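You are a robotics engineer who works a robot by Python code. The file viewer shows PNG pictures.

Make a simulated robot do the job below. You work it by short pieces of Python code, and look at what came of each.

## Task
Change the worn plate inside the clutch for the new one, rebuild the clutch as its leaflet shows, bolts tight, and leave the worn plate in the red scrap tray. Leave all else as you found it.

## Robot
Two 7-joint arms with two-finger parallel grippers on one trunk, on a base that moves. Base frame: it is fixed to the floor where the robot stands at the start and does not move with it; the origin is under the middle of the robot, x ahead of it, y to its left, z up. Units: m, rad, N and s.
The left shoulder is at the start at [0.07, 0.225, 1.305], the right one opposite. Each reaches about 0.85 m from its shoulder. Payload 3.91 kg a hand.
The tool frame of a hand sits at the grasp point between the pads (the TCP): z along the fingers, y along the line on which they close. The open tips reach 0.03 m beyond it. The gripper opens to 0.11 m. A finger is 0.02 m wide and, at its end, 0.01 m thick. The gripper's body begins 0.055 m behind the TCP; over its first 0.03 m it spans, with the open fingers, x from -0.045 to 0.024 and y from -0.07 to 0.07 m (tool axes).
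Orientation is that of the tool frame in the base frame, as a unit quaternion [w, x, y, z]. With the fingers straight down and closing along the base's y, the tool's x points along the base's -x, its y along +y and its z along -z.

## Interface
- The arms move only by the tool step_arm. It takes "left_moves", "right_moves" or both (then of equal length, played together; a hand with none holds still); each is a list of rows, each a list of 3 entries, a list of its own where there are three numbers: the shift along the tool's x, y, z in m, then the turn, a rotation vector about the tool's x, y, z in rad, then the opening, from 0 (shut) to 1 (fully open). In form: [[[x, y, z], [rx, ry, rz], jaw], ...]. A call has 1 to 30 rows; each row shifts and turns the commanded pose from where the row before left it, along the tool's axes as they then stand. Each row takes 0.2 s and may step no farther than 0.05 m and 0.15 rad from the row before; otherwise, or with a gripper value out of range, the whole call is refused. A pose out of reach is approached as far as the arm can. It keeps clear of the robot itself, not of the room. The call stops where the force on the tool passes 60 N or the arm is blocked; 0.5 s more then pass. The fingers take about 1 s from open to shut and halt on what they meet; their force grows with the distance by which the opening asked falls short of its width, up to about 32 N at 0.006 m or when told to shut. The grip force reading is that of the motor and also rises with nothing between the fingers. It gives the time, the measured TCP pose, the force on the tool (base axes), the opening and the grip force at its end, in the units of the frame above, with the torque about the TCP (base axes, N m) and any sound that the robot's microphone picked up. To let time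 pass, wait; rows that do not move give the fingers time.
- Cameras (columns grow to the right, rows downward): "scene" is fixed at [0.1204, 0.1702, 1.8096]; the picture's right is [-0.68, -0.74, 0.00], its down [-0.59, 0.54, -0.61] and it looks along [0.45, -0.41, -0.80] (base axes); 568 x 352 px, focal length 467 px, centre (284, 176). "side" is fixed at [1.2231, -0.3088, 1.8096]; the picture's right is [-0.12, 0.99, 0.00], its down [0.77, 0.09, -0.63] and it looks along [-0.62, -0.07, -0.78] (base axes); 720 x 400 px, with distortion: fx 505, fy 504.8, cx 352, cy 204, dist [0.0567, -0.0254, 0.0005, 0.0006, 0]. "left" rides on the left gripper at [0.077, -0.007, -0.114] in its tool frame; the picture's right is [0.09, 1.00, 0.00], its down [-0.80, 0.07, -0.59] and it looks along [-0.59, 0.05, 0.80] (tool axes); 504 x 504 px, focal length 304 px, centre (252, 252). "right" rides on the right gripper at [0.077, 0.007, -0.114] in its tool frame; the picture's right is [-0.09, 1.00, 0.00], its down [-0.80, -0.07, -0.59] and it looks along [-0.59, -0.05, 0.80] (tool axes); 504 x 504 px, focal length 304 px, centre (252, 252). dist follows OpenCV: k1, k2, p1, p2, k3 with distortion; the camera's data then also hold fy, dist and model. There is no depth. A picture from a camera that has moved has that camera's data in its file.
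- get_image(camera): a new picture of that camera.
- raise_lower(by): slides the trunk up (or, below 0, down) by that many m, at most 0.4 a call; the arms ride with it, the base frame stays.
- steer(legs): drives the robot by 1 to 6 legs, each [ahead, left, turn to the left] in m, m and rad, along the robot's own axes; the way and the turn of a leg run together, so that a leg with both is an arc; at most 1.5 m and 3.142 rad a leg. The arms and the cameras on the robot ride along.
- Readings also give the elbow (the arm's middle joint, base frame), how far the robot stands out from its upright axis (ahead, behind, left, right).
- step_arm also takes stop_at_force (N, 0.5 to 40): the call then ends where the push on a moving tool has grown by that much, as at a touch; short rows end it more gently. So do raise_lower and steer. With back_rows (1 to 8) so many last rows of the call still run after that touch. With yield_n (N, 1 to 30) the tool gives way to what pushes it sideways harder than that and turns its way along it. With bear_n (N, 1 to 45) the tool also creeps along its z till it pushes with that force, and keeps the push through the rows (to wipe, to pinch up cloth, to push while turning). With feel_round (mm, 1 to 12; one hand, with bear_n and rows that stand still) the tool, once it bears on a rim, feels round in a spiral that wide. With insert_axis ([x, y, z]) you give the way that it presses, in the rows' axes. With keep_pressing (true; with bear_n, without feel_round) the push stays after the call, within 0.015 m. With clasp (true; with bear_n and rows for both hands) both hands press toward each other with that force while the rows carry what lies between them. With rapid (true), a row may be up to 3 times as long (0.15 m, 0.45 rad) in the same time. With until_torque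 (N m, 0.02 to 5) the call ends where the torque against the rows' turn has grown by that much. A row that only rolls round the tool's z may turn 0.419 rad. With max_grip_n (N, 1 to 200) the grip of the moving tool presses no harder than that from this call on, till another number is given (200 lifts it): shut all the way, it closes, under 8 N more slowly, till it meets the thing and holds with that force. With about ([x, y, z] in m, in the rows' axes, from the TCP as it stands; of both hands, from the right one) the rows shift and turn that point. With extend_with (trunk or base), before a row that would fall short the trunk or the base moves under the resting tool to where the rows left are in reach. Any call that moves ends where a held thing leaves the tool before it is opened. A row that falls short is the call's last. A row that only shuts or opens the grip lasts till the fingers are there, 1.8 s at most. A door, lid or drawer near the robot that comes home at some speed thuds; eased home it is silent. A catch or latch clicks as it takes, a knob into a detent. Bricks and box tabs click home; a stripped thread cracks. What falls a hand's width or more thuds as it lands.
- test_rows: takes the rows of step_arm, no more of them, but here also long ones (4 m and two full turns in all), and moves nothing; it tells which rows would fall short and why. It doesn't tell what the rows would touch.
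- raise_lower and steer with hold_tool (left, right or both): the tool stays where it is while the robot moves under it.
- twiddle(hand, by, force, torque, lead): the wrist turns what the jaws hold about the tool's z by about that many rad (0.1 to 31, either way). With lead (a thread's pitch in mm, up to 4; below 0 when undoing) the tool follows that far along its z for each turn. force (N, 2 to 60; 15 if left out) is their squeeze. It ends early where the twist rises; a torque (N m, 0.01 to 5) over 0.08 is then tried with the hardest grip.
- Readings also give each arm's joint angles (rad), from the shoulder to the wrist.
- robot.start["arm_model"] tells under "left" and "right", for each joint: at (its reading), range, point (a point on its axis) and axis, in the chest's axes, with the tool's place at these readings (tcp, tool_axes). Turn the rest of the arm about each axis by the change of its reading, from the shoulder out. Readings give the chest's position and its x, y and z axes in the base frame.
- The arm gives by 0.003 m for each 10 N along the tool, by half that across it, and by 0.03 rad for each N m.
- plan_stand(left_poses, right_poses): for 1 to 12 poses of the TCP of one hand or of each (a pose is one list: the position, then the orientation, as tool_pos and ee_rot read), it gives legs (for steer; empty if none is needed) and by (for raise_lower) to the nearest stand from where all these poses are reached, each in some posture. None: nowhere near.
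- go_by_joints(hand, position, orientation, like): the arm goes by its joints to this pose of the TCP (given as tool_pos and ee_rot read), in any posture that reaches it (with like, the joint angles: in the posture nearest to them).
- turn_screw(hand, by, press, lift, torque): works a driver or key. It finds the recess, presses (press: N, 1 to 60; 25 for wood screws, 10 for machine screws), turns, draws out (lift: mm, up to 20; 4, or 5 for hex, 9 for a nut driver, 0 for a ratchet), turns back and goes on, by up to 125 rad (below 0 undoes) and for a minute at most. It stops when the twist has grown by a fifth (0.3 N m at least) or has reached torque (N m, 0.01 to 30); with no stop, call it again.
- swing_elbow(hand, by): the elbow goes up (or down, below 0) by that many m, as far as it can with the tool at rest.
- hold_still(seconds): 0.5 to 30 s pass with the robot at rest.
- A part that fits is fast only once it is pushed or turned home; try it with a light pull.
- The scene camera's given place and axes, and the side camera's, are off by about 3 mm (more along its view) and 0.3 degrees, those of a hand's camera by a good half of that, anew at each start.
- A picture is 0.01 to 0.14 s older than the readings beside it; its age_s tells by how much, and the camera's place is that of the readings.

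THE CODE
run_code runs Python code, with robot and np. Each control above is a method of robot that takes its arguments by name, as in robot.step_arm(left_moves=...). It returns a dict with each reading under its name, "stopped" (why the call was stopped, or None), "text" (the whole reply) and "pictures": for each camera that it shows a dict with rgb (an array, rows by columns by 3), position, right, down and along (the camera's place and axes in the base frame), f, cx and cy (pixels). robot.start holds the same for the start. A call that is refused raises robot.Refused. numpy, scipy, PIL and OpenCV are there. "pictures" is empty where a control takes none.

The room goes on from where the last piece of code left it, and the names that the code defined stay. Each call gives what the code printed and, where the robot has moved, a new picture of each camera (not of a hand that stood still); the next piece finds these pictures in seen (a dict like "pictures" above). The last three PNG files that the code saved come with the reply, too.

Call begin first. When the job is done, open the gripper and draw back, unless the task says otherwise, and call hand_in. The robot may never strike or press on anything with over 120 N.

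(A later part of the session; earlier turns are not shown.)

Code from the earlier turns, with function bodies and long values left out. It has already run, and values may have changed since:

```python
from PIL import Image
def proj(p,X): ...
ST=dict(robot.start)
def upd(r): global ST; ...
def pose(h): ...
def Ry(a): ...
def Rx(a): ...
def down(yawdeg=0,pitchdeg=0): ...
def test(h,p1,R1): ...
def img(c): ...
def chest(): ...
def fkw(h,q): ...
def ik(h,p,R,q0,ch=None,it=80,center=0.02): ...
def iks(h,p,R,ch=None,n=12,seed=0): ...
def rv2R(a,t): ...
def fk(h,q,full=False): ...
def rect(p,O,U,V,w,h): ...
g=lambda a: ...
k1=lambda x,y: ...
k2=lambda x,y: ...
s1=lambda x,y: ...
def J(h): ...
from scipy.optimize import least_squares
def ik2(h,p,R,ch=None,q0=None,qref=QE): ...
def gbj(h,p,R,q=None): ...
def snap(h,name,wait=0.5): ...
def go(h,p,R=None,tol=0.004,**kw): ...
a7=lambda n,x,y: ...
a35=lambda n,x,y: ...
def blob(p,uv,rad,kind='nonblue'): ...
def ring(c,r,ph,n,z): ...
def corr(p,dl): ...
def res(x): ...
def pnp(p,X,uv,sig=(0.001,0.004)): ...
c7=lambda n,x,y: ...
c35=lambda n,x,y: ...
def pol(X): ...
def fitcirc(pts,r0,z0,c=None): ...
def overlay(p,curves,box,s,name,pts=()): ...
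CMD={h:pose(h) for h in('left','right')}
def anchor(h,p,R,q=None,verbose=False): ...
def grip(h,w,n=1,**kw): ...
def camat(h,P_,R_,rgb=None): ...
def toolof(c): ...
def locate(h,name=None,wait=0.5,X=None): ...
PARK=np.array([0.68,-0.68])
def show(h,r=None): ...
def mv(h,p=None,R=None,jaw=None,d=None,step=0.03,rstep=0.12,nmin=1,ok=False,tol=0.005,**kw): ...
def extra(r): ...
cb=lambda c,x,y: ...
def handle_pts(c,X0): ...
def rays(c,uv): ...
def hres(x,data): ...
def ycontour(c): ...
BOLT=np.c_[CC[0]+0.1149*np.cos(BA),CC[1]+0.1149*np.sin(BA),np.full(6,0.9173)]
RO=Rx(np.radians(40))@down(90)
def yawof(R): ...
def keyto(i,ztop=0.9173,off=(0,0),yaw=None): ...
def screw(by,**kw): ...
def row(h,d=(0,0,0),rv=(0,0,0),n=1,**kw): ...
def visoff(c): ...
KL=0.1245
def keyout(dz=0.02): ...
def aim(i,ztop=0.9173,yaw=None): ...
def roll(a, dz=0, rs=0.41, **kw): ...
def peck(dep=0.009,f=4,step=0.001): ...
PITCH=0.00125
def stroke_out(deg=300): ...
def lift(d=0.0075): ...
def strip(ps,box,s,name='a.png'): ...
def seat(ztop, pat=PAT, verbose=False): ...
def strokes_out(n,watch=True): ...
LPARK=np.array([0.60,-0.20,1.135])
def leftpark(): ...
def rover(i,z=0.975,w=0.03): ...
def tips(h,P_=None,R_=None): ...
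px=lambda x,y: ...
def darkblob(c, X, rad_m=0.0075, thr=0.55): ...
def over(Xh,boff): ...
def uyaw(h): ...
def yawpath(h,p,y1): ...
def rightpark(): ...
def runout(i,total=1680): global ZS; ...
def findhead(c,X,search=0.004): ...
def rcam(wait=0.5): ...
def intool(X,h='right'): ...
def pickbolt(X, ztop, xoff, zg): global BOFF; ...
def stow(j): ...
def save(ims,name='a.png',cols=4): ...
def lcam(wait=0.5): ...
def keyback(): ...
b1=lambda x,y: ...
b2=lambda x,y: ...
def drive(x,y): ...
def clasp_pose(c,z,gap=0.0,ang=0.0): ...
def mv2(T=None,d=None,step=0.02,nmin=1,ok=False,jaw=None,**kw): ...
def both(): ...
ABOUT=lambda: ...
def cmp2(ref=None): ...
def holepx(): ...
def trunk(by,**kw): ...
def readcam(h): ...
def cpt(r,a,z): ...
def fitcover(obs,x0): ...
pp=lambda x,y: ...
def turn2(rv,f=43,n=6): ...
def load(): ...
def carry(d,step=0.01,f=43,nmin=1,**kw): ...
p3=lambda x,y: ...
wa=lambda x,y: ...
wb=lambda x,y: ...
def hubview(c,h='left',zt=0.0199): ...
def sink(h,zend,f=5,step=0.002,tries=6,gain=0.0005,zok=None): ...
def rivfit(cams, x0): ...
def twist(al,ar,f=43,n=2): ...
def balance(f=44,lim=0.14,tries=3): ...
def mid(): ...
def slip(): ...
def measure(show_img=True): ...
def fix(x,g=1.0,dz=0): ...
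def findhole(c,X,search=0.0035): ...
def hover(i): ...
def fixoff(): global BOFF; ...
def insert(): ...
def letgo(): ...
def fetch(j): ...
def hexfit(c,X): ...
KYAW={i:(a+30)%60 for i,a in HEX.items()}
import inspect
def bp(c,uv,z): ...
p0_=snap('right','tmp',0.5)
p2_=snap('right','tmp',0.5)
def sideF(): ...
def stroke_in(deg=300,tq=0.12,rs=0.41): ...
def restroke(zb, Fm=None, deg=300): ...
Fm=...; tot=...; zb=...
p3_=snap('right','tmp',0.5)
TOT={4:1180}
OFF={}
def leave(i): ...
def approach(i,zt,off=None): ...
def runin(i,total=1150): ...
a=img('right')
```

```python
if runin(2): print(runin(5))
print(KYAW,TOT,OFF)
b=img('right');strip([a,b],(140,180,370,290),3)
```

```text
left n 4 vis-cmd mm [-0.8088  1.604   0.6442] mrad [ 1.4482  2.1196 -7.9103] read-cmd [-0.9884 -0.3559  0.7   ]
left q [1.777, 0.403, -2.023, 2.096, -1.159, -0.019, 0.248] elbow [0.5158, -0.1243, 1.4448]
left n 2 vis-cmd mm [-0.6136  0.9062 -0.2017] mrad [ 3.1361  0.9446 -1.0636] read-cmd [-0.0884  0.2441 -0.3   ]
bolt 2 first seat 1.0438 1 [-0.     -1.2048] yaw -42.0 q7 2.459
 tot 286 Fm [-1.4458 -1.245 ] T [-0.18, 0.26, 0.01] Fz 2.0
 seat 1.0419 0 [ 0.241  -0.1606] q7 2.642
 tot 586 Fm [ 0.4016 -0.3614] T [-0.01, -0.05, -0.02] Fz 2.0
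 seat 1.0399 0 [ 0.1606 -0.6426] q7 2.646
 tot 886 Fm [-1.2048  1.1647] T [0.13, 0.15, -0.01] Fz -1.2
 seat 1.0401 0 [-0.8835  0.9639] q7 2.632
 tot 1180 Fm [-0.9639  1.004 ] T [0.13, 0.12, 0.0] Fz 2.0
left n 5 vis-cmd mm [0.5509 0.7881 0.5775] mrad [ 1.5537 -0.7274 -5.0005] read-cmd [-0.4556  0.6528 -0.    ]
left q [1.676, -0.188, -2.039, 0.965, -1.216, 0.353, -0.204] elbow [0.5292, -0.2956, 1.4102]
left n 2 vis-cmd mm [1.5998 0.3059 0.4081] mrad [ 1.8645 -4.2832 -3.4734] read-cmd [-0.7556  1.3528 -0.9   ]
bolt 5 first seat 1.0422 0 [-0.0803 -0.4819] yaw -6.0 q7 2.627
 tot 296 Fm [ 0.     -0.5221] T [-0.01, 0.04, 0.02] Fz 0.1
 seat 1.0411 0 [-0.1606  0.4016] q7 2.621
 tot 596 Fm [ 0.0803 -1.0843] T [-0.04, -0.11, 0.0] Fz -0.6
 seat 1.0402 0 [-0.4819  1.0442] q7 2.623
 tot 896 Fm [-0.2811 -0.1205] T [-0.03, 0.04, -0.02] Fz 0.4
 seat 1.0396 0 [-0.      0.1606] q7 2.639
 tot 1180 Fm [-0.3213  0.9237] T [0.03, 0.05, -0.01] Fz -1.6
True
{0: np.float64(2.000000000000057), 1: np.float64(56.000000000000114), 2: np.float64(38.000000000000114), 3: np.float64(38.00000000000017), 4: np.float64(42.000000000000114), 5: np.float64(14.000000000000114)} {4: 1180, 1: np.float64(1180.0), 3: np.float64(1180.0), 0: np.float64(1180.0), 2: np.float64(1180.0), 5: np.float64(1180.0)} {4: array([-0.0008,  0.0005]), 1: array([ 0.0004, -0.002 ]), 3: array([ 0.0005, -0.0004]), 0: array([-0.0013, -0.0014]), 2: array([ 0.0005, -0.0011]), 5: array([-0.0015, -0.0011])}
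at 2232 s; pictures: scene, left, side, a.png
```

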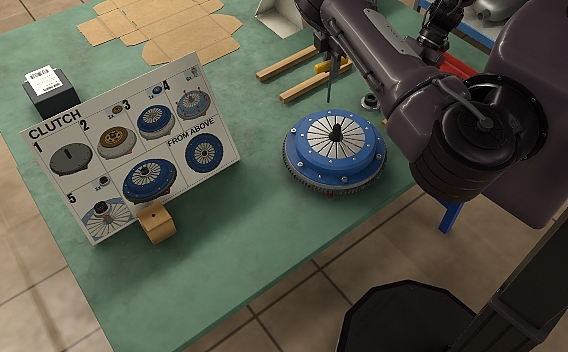

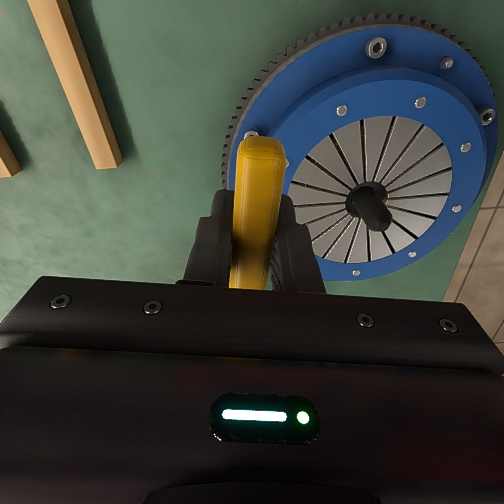

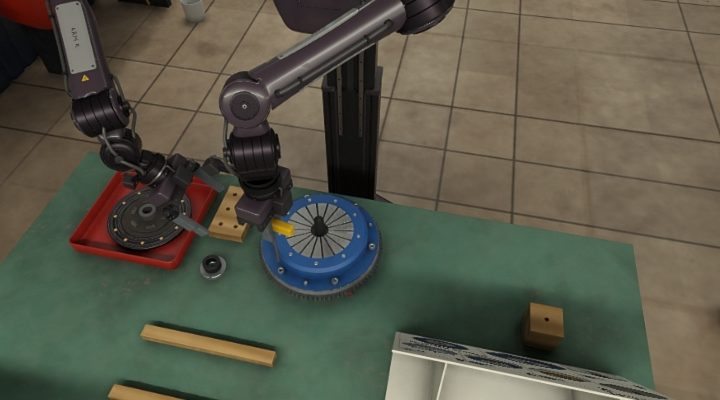

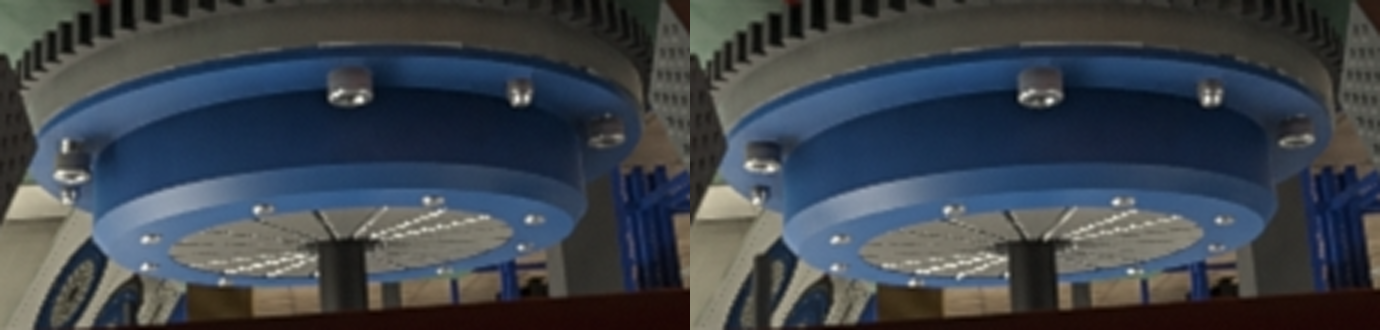

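```python
def tz(sec=0.5):
    upd(robot.hold_still(seconds=sec));return ST['left_ft_torque'][2]
def creep(i,tq,maxdeg,log=None):
    # small tightening steps; returns the twist reached
    done=0;t=0;log=[] if log is None else log
    while done<maxdeg:
        d=10 if t<0.05 else 3
        r=roll(np.radians(d),dz=PITCH*d/360,rs=0.1);done+=d;TOT[i]+=d
        t=tz();log.append((round(TOT[i]),t,round(float((yawof(pose('left')[1])-yawof(CMD['left'][1])+180)%360-180),1)))
        if r['stopped']: show('left');break
        if abs(t)>=tq: break
    print(log);return t
z,y1,ye=approach(4,1.043)
if z is not None:
    ok,Fm=stroke_in(120,rs=0.2);TOT[4]+=120;print(ok,Fm,ST['left_ft_torque'])
    z,k,F=restroke(z-0.0004,Fm,deg=120);print(z,k,F);TOT[4]-=5
    q0=snap('right','tmp',0.5)
    t=creep(4,0.2,ye-300-y1 if False else 300-(ye-y1))
    show('left');q1=snap('right','tmp',0.5)
    strip([p0_,q0,q1],(237,195,277,260),10)
```

```text
left n 4 vis-cmd mm [ 0.3029 -0.1845  0.7765] mrad [-1.1449  0.2132 -4.1026] read-cmd [ 0.4404 -0.4902 -0.    ]
left q [1.731, -0.201, -1.974, 1.328, -1.178, 0.251, 0.152] elbow [0.528, -0.2984, 1.427]
left n 1 vis-cmd mm [ 0.  0. -0.] mrad [ 0.  0. -0.] read-cmd [ 1.1404 -1.8902 -0.5   ]
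bolt 4 first seat 1.0387 2 [0.0803 0.6426] yaw -77.99999999999989 q7 1.71
True [-0.6426  1.2851] [0.16, 0.08, 0.05]
1.0393 0 [ 0.241  -0.9639]
[(1305, 0.04, 0.1), (1315, -0.01, -0.1), (1325, 0.02, 0.0), (1335, -0.02, -0.2), (1345, -0.03, 0.1), (1355, 0.02, -0.1), (1365, 0.02, -0.1), (1375, 0.02, -0.1), (1385, 0.01, 0.3), (1395, 0.0, 0.3), (1405, 0.05, 0.2), (1408, 0.01, 0.2), (1418, 0.06, 0.1), (1421, 0.1, 0.2), (1424, 0.11, 0.1), (1427, 0.09, 0.2), (1430, 0.13, -0.1), (1433, 0.16, 0.5), (1436, 0.12, -0.2), (1439, 0.16, 0.3), (1442, 0.18, -0.0), (1445, 0.16, 0.4), (1448, 0.22, -0.1)]
left t 2290.3 [ 0.6013 -0.566   1.0385] z [ 0.002 -0.001] yaw 128.9 F [0.8, -1.2, -0.8] T [-0.02, -0.06, 0.22] w 0.0177 g 32.2 stop
at 2291 s; pictures: scene, left, side, a.png
```

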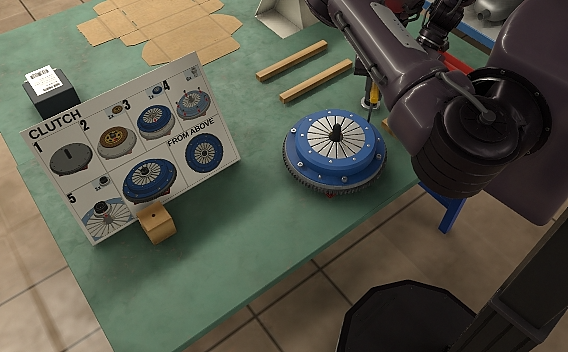

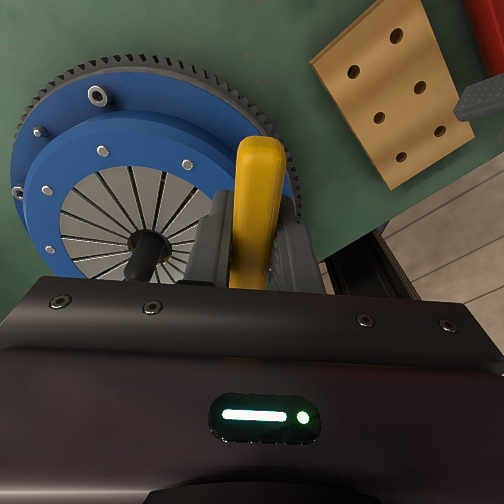

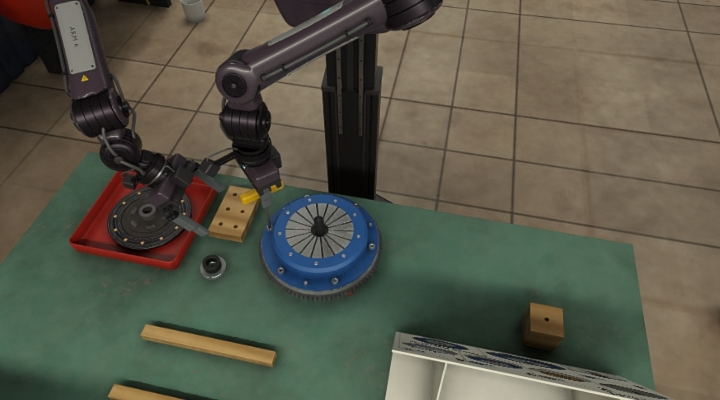

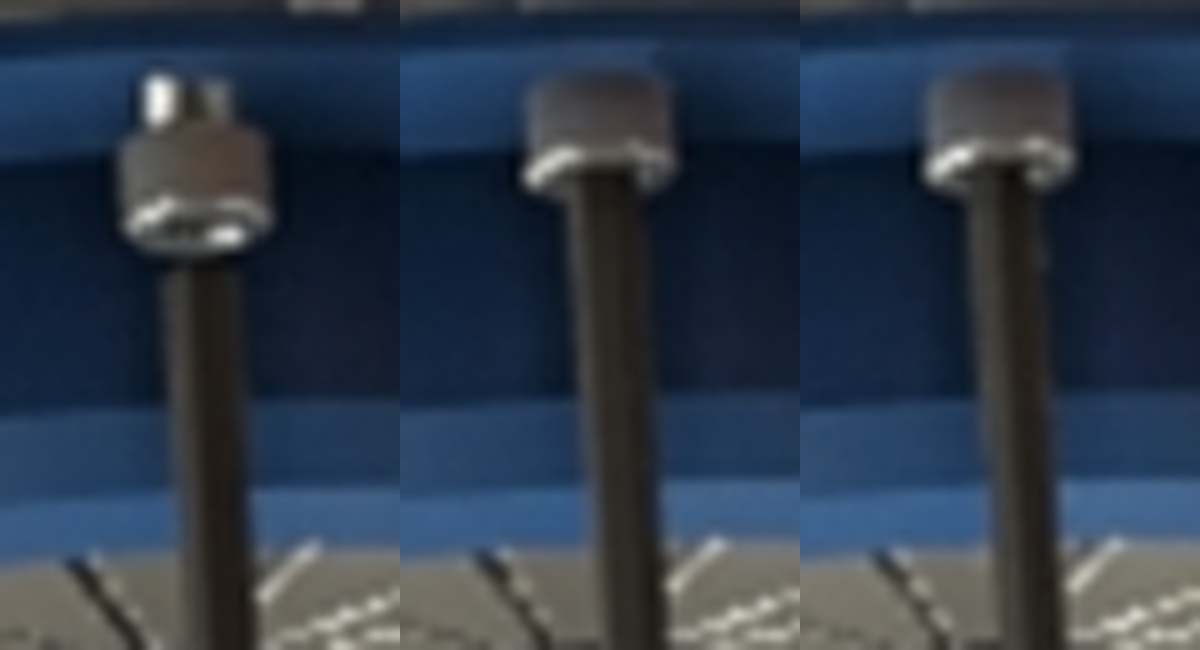

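```python
def creep(i,tq,maxdeg,t=0):
    done=0;log=[];prev=t
    while done<maxdeg:
        d=10 if t<0.05 else 3
        r=roll(np.radians(d),dz=PITCH*d/360,rs=0.1);done+=d;TOT[i]+=d
        prev=t;t=tz();log.append((round(TOT[i]),t))
        if r['stopped']: show('left');break
        if (t+prev)/2>=tq or t>tq+0.08: break
        if len(log)>4 and max(l[1] for l in log)>t+0.12: print('twist fell');break
    print(log);return t
t=creep(4,0.35,45,t=0.2);show('left');J('left')
print([tz() for k in range(4)])
```

```text
[(1451, 0.2), (1454, 0.23), (1457, 0.2), (1460, 0.19), (1463, 0.23), (1466, 0.32), (1469, 0.26), (1472, 0.3), (1475, 0.38), (1478, 0.34)]
left t 2300.7 [ 0.6013 -0.5657  1.0384] z [ 0.002 -0.004] yaw 99.3 F [1.1, -1.5, -0.6] T [-0.1, -0.1, 0.34] w 0.0177 g 31.6 stop 
left q [1.763, -0.241, -2.108, 1.346, -1.028, 0.302, -1.356] elbow [0.5194, -0.3078, 1.4333]
[0.33, 0.28, 0.21, 0.22]
at 2303 s; pictures: scene, left, side
```

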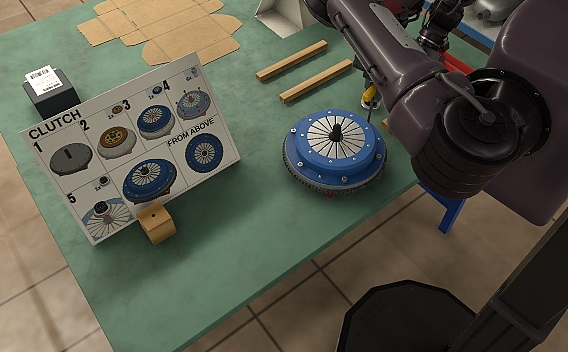

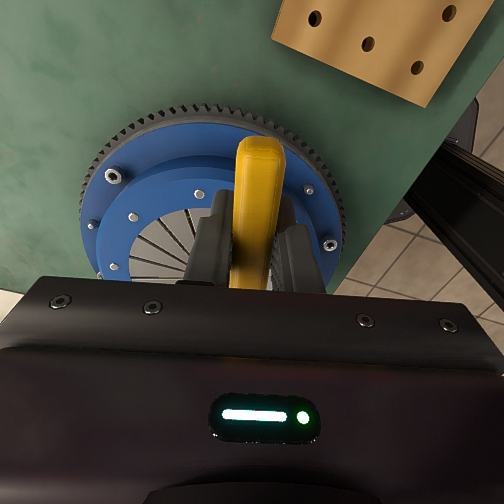

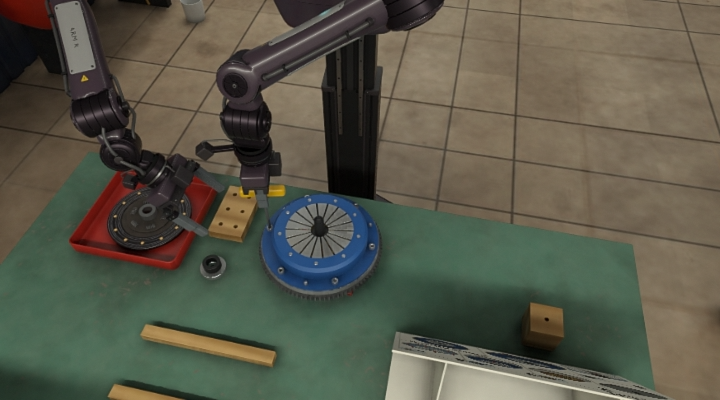

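```python
def leave2(i):
    row('left',rv=(0,0,-np.radians(6.5)));t=tz()
    KYAW[i]=uyaw('left')%60;OFF[i]=CMD['left'][0][:2]-BOLT[i,:2]
    lift(0.0078);mv('left',d=[0,0,0.03]);print('left bolt',i,'rest twist',t)
def tighten(i,tq=0.335):
    z,y1,ye=approach(i,1.043)
    if z is None: return False
    ok,Fm=stroke_in(180,rs=0.2);TOT[i]+=180;print(ok,Fm,ST['left_ft_torque'])
    if not ok: return False
    z,k,F=restroke(z-0.0006,Fm,deg=180);print(z,k,F);TOT[i]-=5
    if z is None: return False
    t=creep(i,tq,200);show('left')
    if t<0.26: return False
    leave2(i);return True
leave2(4)
print(tighten(1),TOT)
```

```text
left bolt 4 rest twist -0.02
left n 6 vis-cmd mm [-0.2701  1.3136  0.4454] mrad [ 0.7904  2.6927 -4.9858] read-cmd [ 0.6155 -0.9129 -0.    ]
left q [1.81, 0.485, -2.07, 1.801, -1.148, 0.12, -0.108] elbow [0.5064, -0.0963, 1.4454]
left n 3 vis-cmd mm [0.2397 0.7503 0.5989] mrad [-0.7762 -0.3917 -2.9587] read-cmd [-0.4845 -0.5129  1.    ]
bolt 1 first seat 1.0385 0 [ 0.0803 -0.6426] yaw -63.999999999999886 q7 1.703
True [ 0.0803 -1.2851] [-0.08, -0.09, 0.01]
1.0381 0 [-0.6426 -1.6867]
[(1365, 0.02), (1375, 0.0), (1385, 0.0), (1395, -0.04), (1405, 0.02), (1415, 0.05), (1418, 0.08), (1421, 0.04), (1431, 0.09), (1434, 0.1), (1437, 0.13), (1440, 0.16), (1443, 0.16), (1446, 0.12), (1449, 0.13), (1452, 0.21), (1455, 0.21), (1458, 0.24), (1461, 0.2), (1464, 0.29), (1467, 0.23), (1470, 0.33), (1473, 0.31), (1476, 0.24), (1479, 0.32), (1482, 0.38)]
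left t 2361.4 [ 0.6242 -0.3368  1.0386] z [-0.003 -0.006] yaw 169.4 F [-1.5, -2.8, -1.0] T [-0.17, 0.0, 0.38] w 0.0177 g 31.8 stop 
left bolt 1 rest twist 0.02
True {4: 1478, 1: np.float64(1482.0), 3: np.float64(1180.0), 0: np.float64(1180.0), 2: np.float64(1180.0), 5: np.float64(1180.0)}
at 2364 s; pictures: scene, left, side
```

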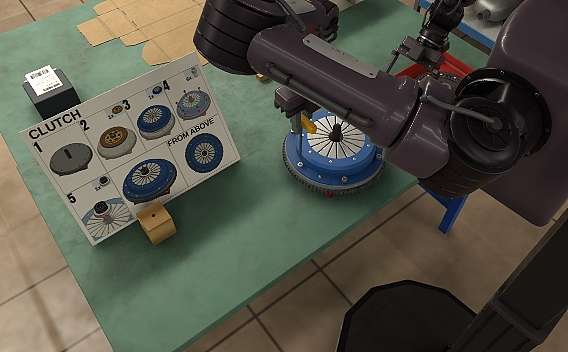

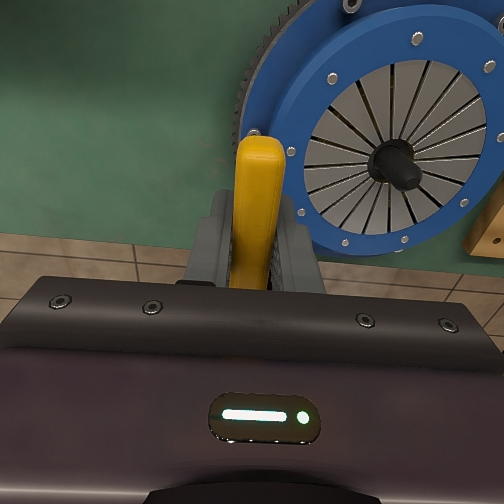

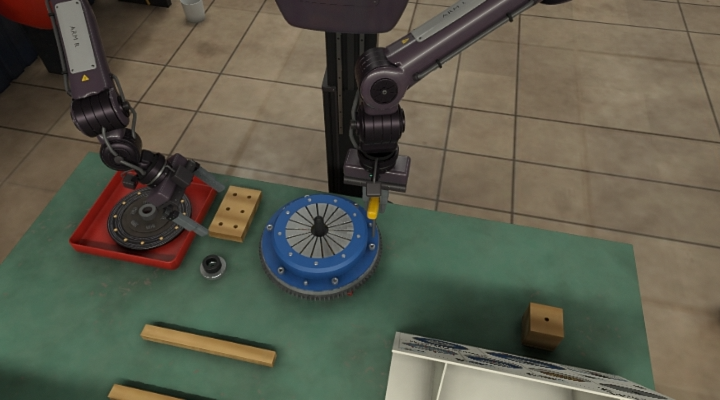

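```python
if tighten(3): print(tighten(0))
print(TOT)
```

```text
left n 4 vis-cmd mm [-0.4422  1.3027  0.0038] mrad [ 2.5699  0.8    -7.5388] read-cmd [ 0.2241  0.6054 -0.4   ]
left q [1.805, 0.002, -1.997, 1.868, -1.1, 0.099, 0.442] elbow [0.5329, -0.2405, 1.4582]
left n 5 vis-cmd mm [-1.0537  0.0086  0.6281] mrad [-0.4156  3.1389 -6.5266] read-cmd [-1.5759 -0.1946  0.6   ]
bolt 3 first seat 1.0381 0 [-0.6426  0.241 ] yaw -81.99999999999983 q7 1.93
True [-0.7229 -0.5622] [-0.16, 0.04, 0.0]
1.0379 0 [-1.2048  0.5622]
[(1365, 0.03), (1375, -0.04), (1385, -0.01), (1395, 0.02), (1405, 0.02), (1415, 0.04), (1425, 0.06), (1428, 0.08), (1431, 0.1), (1434, 0.08), (1437, 0.07), (1440, 0.14), (1443, 0.14), (1446, 0.15), (1449, 0.17), (1452, 0.14), (1455, 0.13), (1458, 0.12), (1461, 0.21), (1464, 0.16), (1467, 0.22), (1470, 0.27), (1473, 0.24), (1476, 0.27), (1479, 0.26), (1482, 0.26), (1485, 0.37), (1488, 0.34)]
left t 2420.2 [ 0.5098 -0.4992  1.0377] z [-0.006  0.002] yaw 145.1 F [-1.1, 1.0, -0.6] T [0.01, 0.01, 0.34] w 0.0177 g 31.7 stop 
left bolt 3 rest twist -0.01
left n 3 vis-cmd mm [ 0.8673  0.6143 -0.1949] mrad [-0.324  -1.6943 -3.7552] read-cmd [ 0.2319  0.7914 -0.4   ]
left q [1.707, 0.152, -2.042, 1.246, -1.18, 0.264, -0.281] elbow [0.535, -0.1935, 1.4268]
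left n 1 vis-cmd mm [ 0.  0. -0.] mrad [-0.  0.  0.] read-cmd [ 0.9319  0.2914 -0.7   ]
bolt 0 first seat 1.0382 2 [-0.0803 -0.7229] yaw 2.000000000000057 q7 2.686
True [ 0.4819 -2.0482] [-0.29, -0.07, -0.02]
1.0383 0 [ 0.1606 -0.4016]
[(1365, -0.01), (1375, -0.01), (1385, 0.02), (1395, 0.01), (1405, 0.01), (1415, 0.01), (1425, 0.04), (1435, 0.05), (1438, 0.06), (1441, 0.13), (1444, 0.09), (1447, 0.13), (1450, 0.18), (1453, 0.15), (1456, 0.19), (1459, 0.22), (1462, 0.23), (1465, 0.18), (1468, 0.21), (1471, 0.28), (1474, 0.29), (1477, 0.22), (1480, 0.32), (1483, 0.3), (1486, 0.37), (1489, 0.36)]
left t 2484.6 [ 0.7167 -0.4043  1.0373] z [0. 0.] yaw -131.7 F [-0.1, -1.0, -0.2] T [-0.03, 0.02, 0.36] w 0.0177 g 32.0 stop 
left bolt 0 rest twist -0.03
True
{4: 1478, 1: np.float64(1482.0), 3: np.float64(1488.0), 0: np.float64(1489.0), 2: np.float64(1180.0), 5: np.float64(1180.0)}
at 2488 s; pictures: scene, left, side
```

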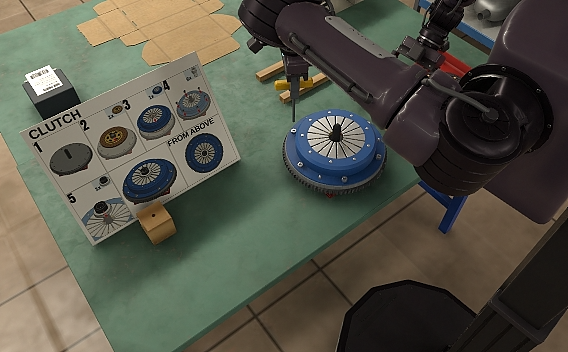

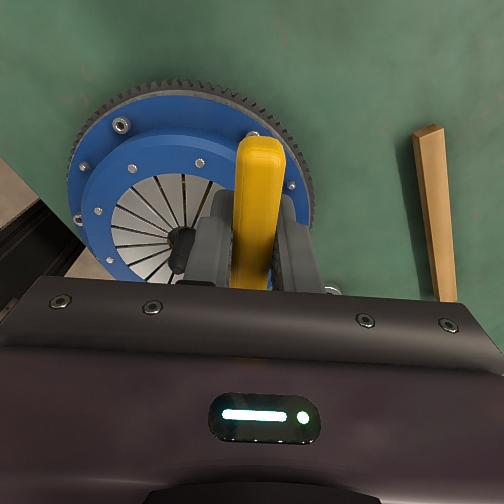

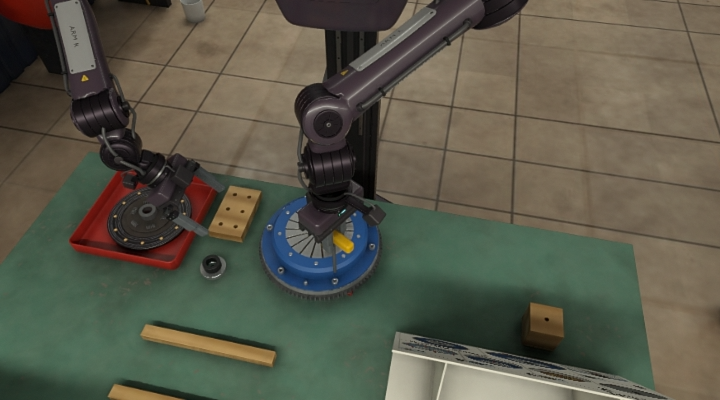

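```python
if tighten(2): print(tighten(5))
print(TOT)
c_=img('right');strip([b,c_],(140,180,370,290),3)
```

```text
left n 4 vis-cmd mm [-0.5324  0.7258  0.1294] mrad [ 1.0225  1.3781 -4.0004] read-cmd [-0.6884 -0.2559 -0.3   ]
left q [1.778, 0.398, -2.033, 2.091, -1.147, -0.019, 0.251] elbow [0.5142, -0.1229, 1.4522]
left n 4 vis-cmd mm [-0.0727 -0.0774 -0.8446] mrad [ 0.6265  1.4077 -5.2801] read-cmd [-0.3884  0.2441  0.3   ]
bolt 2 first seat 1.0391 0 [-0.     -0.1606] yaw -81.99999999999989 q7 1.775
True [-0.0402 -1.9679] [-0.26, -0.01, 0.01]
1.0374 0 [-0.4016  0.4016]
[(1365, 0.04), (1375, 0.01), (1385, 0.02), (1395, -0.01), (1405, 0.01), (1415, -0.02), (1425, 0.0), (1435, 0.08), (1438, 0.06), (1441, 0.06), (1444, 0.12), (1447, 0.12), (1450, 0.15), (1453, 0.15), (1456, 0.15), (1459, 0.18), (1462, 0.15), (1465, 0.18), (1468, 0.23), (1471, 0.17), (1474, 0.23), (1477, 0.21), (1480, 0.29), (1483, 0.23), (1486, 0.35), (1489, 0.33)]
left t 2541.7 [ 0.5194 -0.3854  1.038 ] z [ 0.003 -0.003] yaw 144.5 F [0.6, -0.7, -1.5] T [-0.05, -0.03, 0.33] w 0.0177 g 31.7 stop 
left bolt 2 rest twist 0.0
left n 5 vis-cmd mm [1.2081 0.7283 0.8712] mrad [ 1.3109 -1.6139 -4.1084] read-cmd [1.2444 0.5528 0.6   ]
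left q [1.67, -0.185, -2.033, 0.96, -1.218, 0.347, -0.209] elbow [0.5294, -0.2972, 1.4137]
left n 2 vis-cmd mm [ 0.8925 -0.2176  0.5558] mrad [-0.0849 -2.9669 -2.5466] read-cmd [ 1.1444  0.4528 -0.2   ]
bolt 5 first seat 1.0394 0 [-0.241   0.0803] yaw -45.999999999999886 q7 1.916
True [-0.6827 -1.1647] [-0.18, 0.0, -0.01]
1.039 0 [-0.4819 -0.4819]
[(1365, 0.01), (1375, -0.01), (1385, -0.02), (1395, 0.0), (1405, 0.0), (1415, 0.02), (1425, 0.04), (1435, 0.11), (1438, 0.14), (1441, 0.13), (1444, 0.16), (1447, 0.13), (1450, 0.09), (1453, 0.2), (1456, 0.16), (1459, 0.25), (1462, 0.22), (1465, 0.25), (1468, 0.29), (1471, 0.27), (1474, 0.32), (1477, 0.29), (1480, 0.35), (1483, 0.39)]
left t 2599.1 [ 0.7052 -0.5189  1.0389] z [0.002 0.002] yaw -174.2 F [-0.3, 0.6, -0.3] T [0.02, -0.02, 0.39] w 0.0177 g 31.9 stop 
left bolt 5 rest twist 0.01
True
{4: 1478, 1: np.float64(1482.0), 3: np.float64(1488.0), 0: np.float64(1489.0), 2: np.float64(1489.0), 5: np.float64(1483.0)}
at 2602 s; pictures: scene, left, side, a.png
```

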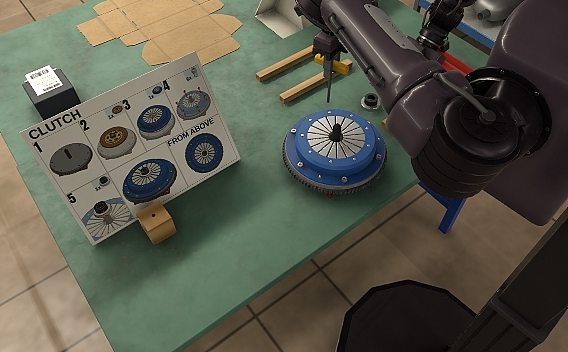

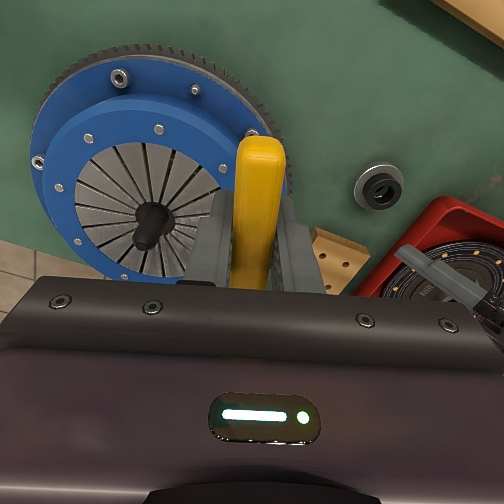

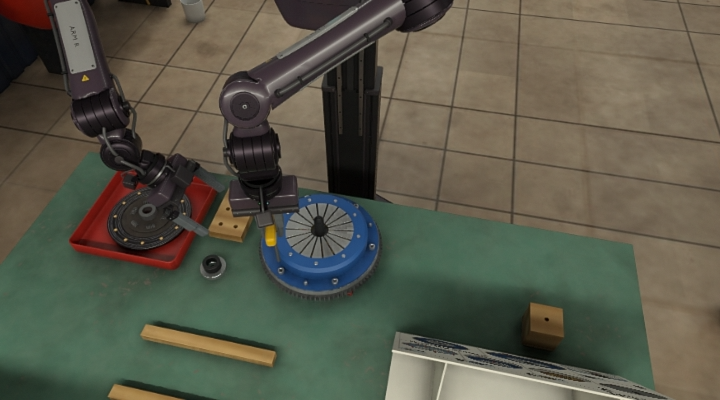

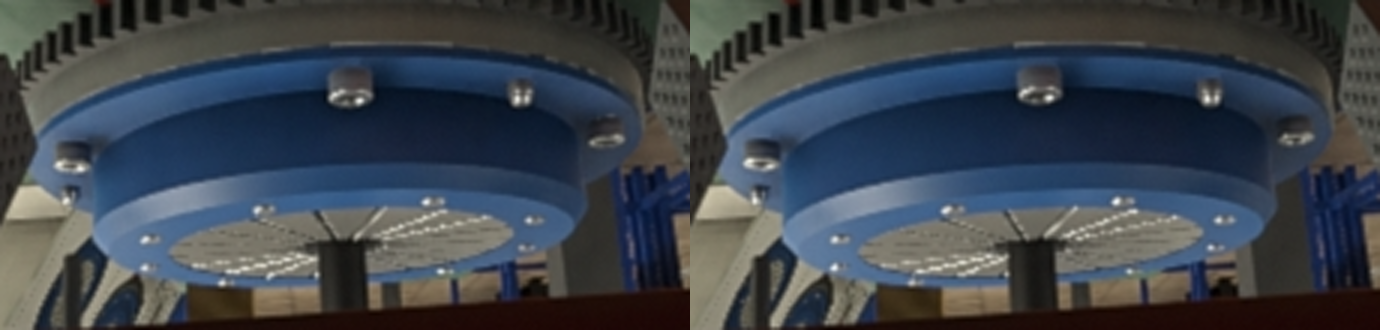

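```python
def check(i):
    z,y1,ye=approach(i,1.0425)
    if z is None: return
    log=[];a=0
    for d in [3,2,1.5,1.5,1.5,1.5,1.5,1.5,1.5]:
        roll(np.radians(d),rs=0.1);a+=d;t=tz();log.append((a,t))
        if t>0.27: break
    print(i,log);leave2(i)
check(4);check(1)
```

```text
left n 4 vis-cmd mm [-0.399   0.0908  0.4874] mrad [-0.9752  1.3231 -3.9072] read-cmd [0.2404 1.0098 0.6   ]
left q [1.758, -0.208, -2.007, 1.34, -1.14, 0.284, 0.175] elbow [0.5252, -0.3044, 1.4387]
left n 3 vis-cmd mm [ 0.3655 -0.6536 -0.0342] mrad [-1.3411 -1.7907 -3.7849] read-cmd [ 0.7404 -1.4902 -0.9   ]
bolt 4 first seat 1.0387 0 [-1.2048  0.6426] yaw -74.49999999999991 q7 1.761
4 [(3, -0.04), (5, 0.0), (6.5, 0.23), (8.0, 0.36)]
left bolt 4 rest twist 0.05
left n 6 vis-cmd mm [0.5258 1.4879 0.5839] mrad [-0.798   0.3689 -0.3313] read-cmd [ 0.1155 -0.1129  0.1   ]
left q [1.778, 0.497, -2.049, 1.796, -1.159, 0.093, -0.117] elbow [0.5074, -0.0969, 1.4408]
left n 3 vis-cmd mm [0.2588 0.6607 0.3682] mrad [-0.1116 -0.3882 -2.3486] read-cmd [ 0.8155 -1.0129  0.2   ]
bolt 1 first seat 1.0387 0 [ 0.241  -0.8835] yaw -64.49999999999991 q7 1.693
1 [(3, 0.0), (5, 0.04), (6.5, 0.34)]
left bolt 1 rest twist -0.01
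at 2644 s; pictures: scene, left, side
```

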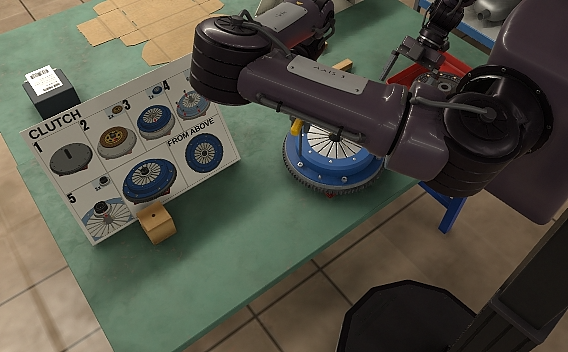

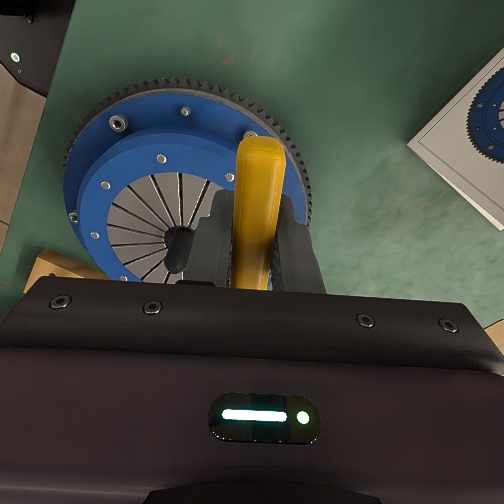

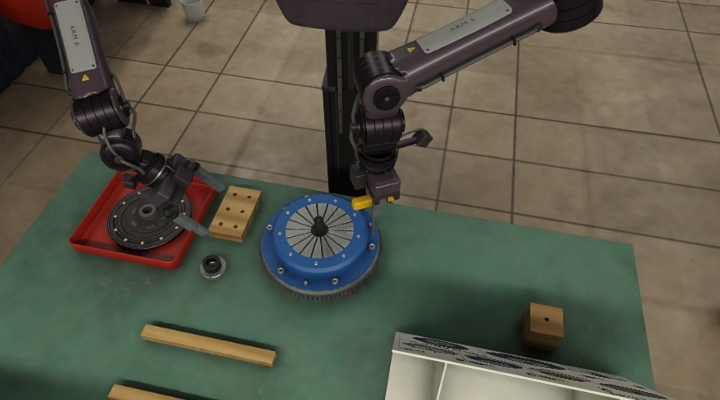

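```python
p=CMD['left'][0];yawpath('left',[p[0],p[1],1.135],-96)
mv('left',[0.68,-0.05,1.135])
keyback()
```

```text
hole [0.7481 0.007  0.916 ] 0.008082889590933619
left t 2652.7 [0.7487 0.007  1.0492] z [-0.003  0.006] yaw -96.1 F [0.4, 0.3, -0.6] T [-0.01, -0.02, -0.01] w 0.0177 g 32.1 stop 
left t 2656.9 [0.749  0.0062 1.0286] z [-0.003  0.006] yaw -96.0 F [-0.1, -0.2, -0.9] T [0.03, 0.0, -0.04] w 0.0177 g 32.1 stop 
left t 2663.6 [0.7471 0.0082 0.9822] z [-0.003  0.003] yaw -96.0 F [0.7, -1.0, -0.1] T [-0.06, -0.05, 0.0] w 0.0177 g 32.0 stop stopped in row 13 (left hand): the force on the tool changed by as muc
at 2664 s; pictures: scene, left, side, a.png
```

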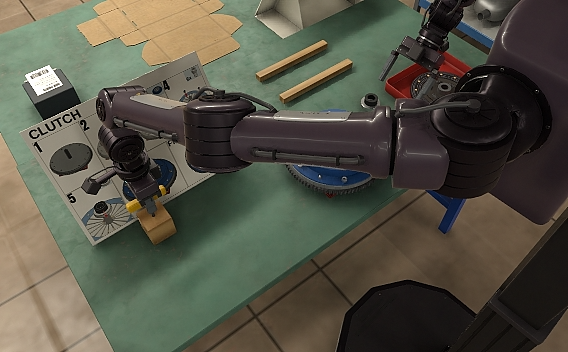

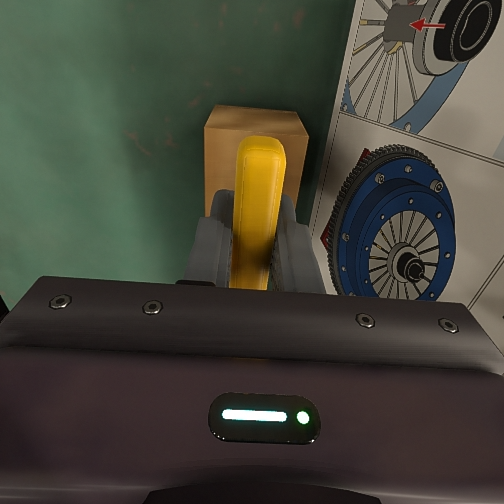

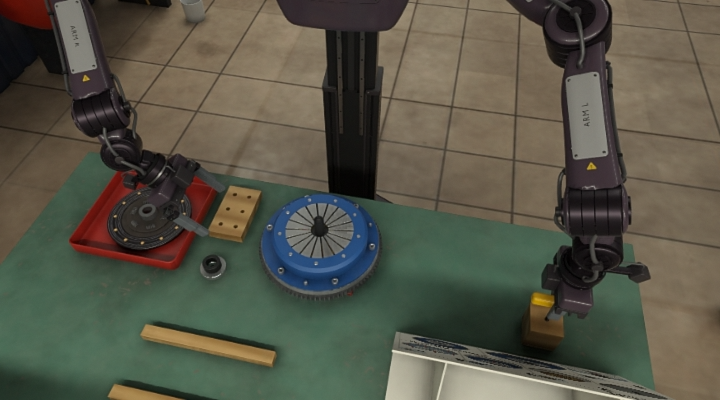

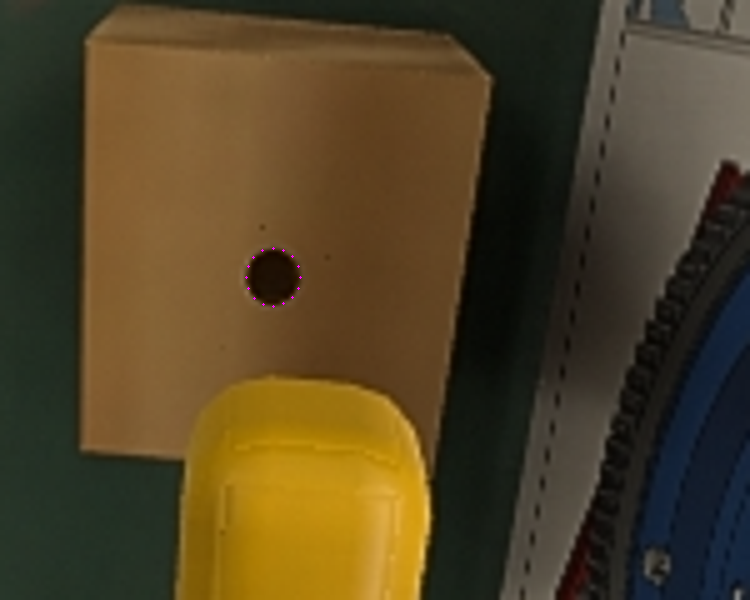

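```python
grip('left',0.045,n=2);mv('left',d=[0,0,0.07],step=0.015);show('left')
mv('left',[0.66,-0.02,1.12]);kb=img('left')
print(LPARK)
leftpark();show('left')
mv('right',[0.58,-0.76,1.06],RO);mv('right',[0.60,-0.74,1.08],down(90),jaw=0.065/0.11);J('right')
anchor('right',[*PARK[:2],1.02],down(90));J('right')
mv('right',[*PARK[:2],0.97]);c=rcam()
overlay(c,[ring(np.array([*PARK[:2],0.9]),0.019,0,24,0.9) ],(170,60,340,260),4,'a.png')
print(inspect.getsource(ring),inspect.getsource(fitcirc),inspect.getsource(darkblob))
```

```text
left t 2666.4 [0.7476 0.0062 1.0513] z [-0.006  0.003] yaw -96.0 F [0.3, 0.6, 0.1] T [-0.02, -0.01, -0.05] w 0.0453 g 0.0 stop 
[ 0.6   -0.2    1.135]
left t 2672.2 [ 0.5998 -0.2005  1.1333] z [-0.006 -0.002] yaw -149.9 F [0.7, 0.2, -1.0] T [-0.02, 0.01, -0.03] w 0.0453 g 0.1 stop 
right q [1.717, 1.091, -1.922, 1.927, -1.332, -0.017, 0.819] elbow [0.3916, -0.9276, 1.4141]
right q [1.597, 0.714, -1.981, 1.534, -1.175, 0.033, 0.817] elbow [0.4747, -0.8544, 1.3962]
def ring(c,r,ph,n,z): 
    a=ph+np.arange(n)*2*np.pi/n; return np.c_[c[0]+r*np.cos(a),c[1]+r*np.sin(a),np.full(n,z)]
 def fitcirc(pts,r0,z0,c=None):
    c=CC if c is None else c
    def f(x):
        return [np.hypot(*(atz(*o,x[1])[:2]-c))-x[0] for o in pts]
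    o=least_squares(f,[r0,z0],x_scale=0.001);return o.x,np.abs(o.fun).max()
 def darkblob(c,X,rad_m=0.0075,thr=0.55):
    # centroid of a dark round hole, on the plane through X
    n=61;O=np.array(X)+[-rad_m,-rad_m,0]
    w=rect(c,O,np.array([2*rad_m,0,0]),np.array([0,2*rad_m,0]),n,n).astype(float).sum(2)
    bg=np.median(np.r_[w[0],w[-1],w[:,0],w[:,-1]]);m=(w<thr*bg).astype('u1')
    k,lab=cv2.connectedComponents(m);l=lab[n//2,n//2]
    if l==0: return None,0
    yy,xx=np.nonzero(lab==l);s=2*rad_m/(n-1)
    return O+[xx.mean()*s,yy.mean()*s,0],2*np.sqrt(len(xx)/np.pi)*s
at 2679 s; pictures: scene, right, left, side, a.png
```

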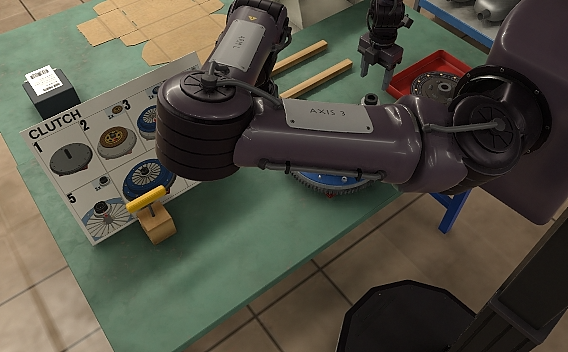

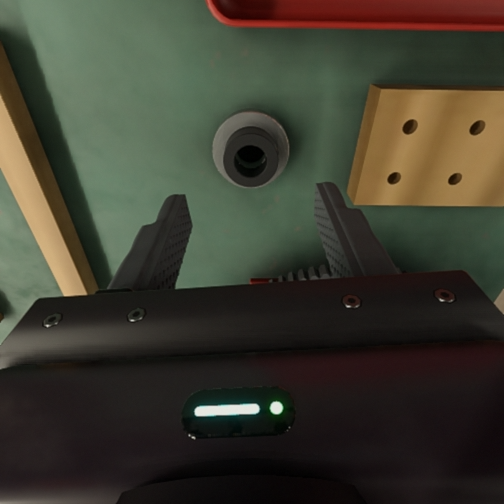

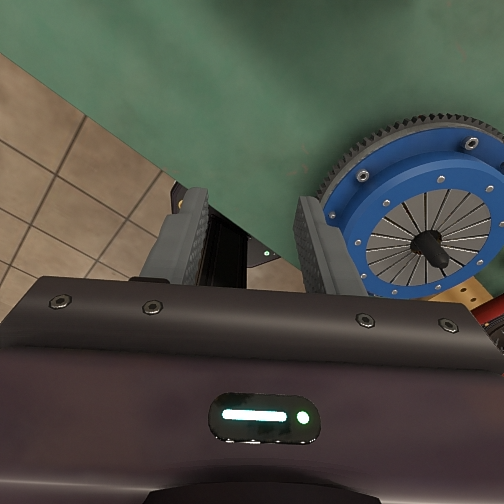

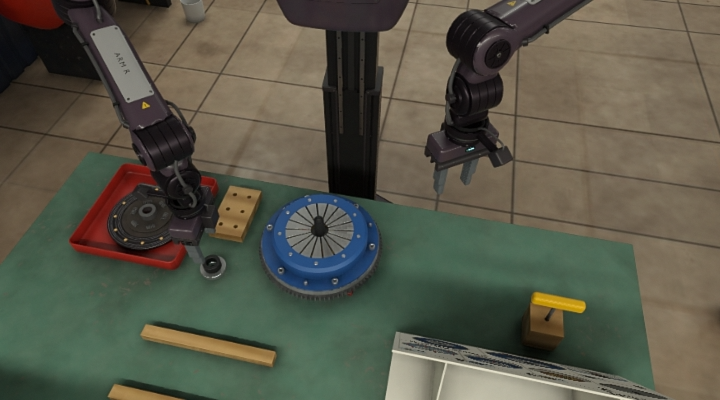

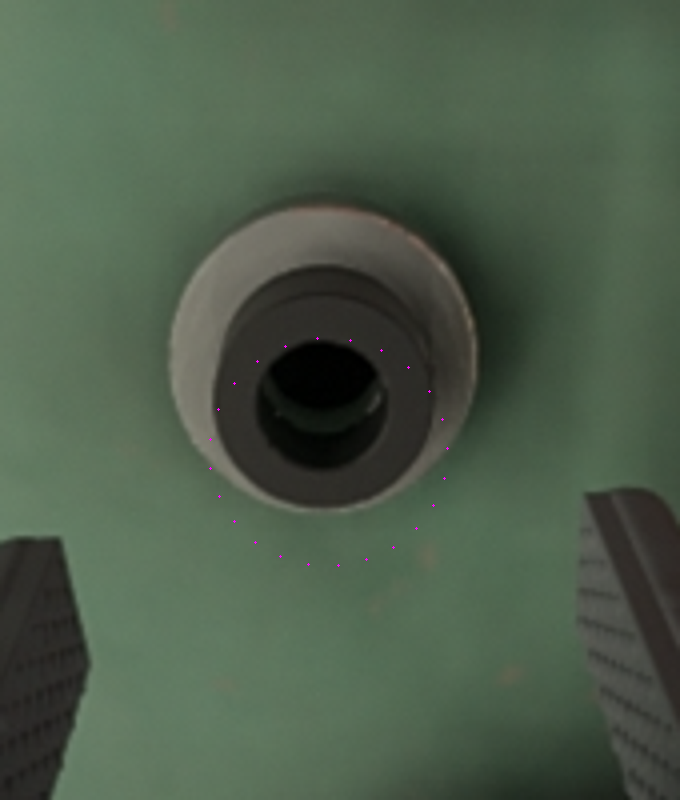

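```python
cB1=c
pts=[(214,400),(325,508),(434,400),(322,293)];pin=[(257,404),(388,404),(322,340),(324,469)]
def fb(x): return [np.hypot(*(bp(c,(170+u/4-0.375,60+v/4-0.375),x[2])[:2]-x[:2]))-0.019 for u,v in pts]+[np.hypot(*(bp(c,(170+u/4-0.375,60+v/4-0.375),x[2])[:2]-x[:2]))-x[3] for u,v in pin]
o=least_squares(fb,[0.68,-0.68,0.885,0.011],x_scale=0.001);print(o.x,o.fun)
mv('right',[0.68,-0.64,0.97]);cB2=rcam()
mv('right',[0.68,-0.68,0.935]);cB3=rcam()
X=o.x
def ov(c,X,half=50,s=5):
    uv=proj(c,np.array([X[:3]]))[0];u,v=int(uv[0]),max(half,int(uv[1]))
    overlay(c,[ring(X,0.019,0,36,X[2]),ring(X,X[3],0,24,X[2])],(u-half,v-half,u+half,v+half),s,'t.png');return np.array(Image.open('t.png'))
Image.fromarray(np.hstack([ov(k,X) for k in (cB1,cB2,cB3)])).save('a.png')
import os;os.remove('t.png')
```

```text
[ 0.6806 -0.6809  0.8791  0.0114] [-0.0001 -0.0001  0.0002 -0.      0.0001 -0.0002 -0.      0.    ]
Traceback (most recent call last):
  File "code129", line 11, in <module>
    Image.fromarray(np.hstack([ov(k,X) for k in (cB1,cB2,cB3)])).save('a.png')
                               ~~^^^^^
  File "code129", line 9, in ov
    uv=proj(c,np.array([X[:3]]))[0];u,v=int(uv[0]),max(half,int(uv[1]))
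                                            ~~^^^
IndexError: invalid index to scalar variable.
at 2682 s; pictures: scene, right, side
```

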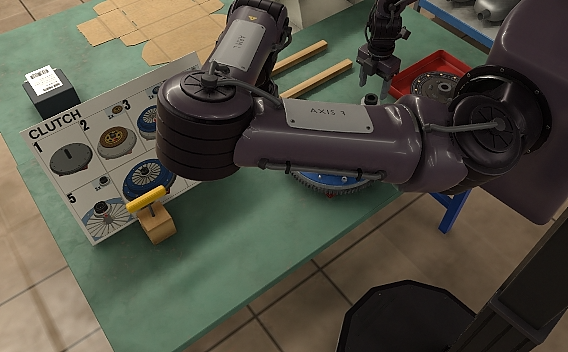

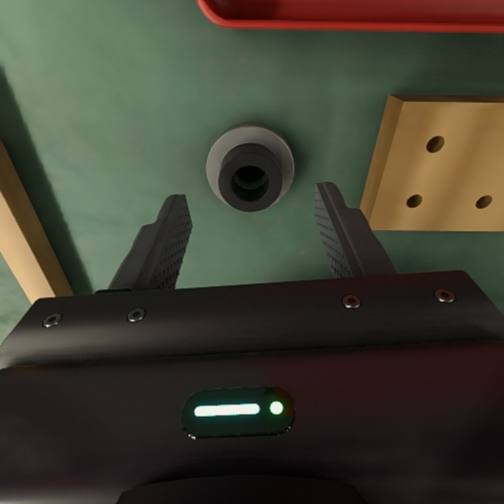

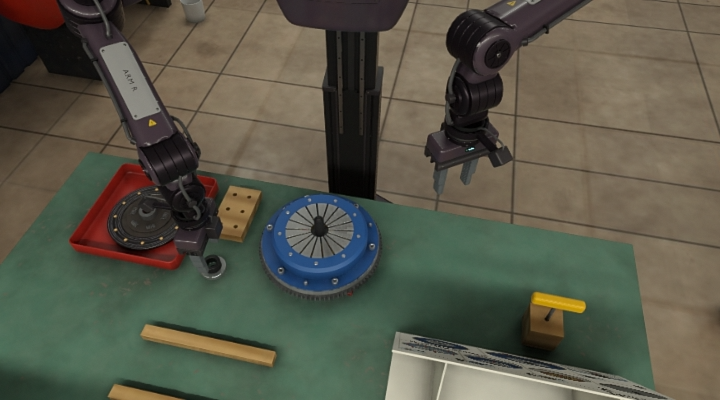

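```python
def ov(c,X,half=45,s=5,rs=None):
    uv=np.ravel(proj(c,np.array([X[:3]])));u,v=int(uv[0]),max(half,int(uv[1]))
    overlay(c,[ring(X,r,0,36,X[2]) for r in (rs or [0.019,0.0114])],(u-half,v-half,u+half,v+half),s,'a.png');return np.array(Image.open('a.png'))
Image.fromarray(np.hstack([ov(k,X) for k in (cB1,cB2,cB3)])).save('a.png')
```

```text
at 2682 s; pictures: a.png
```

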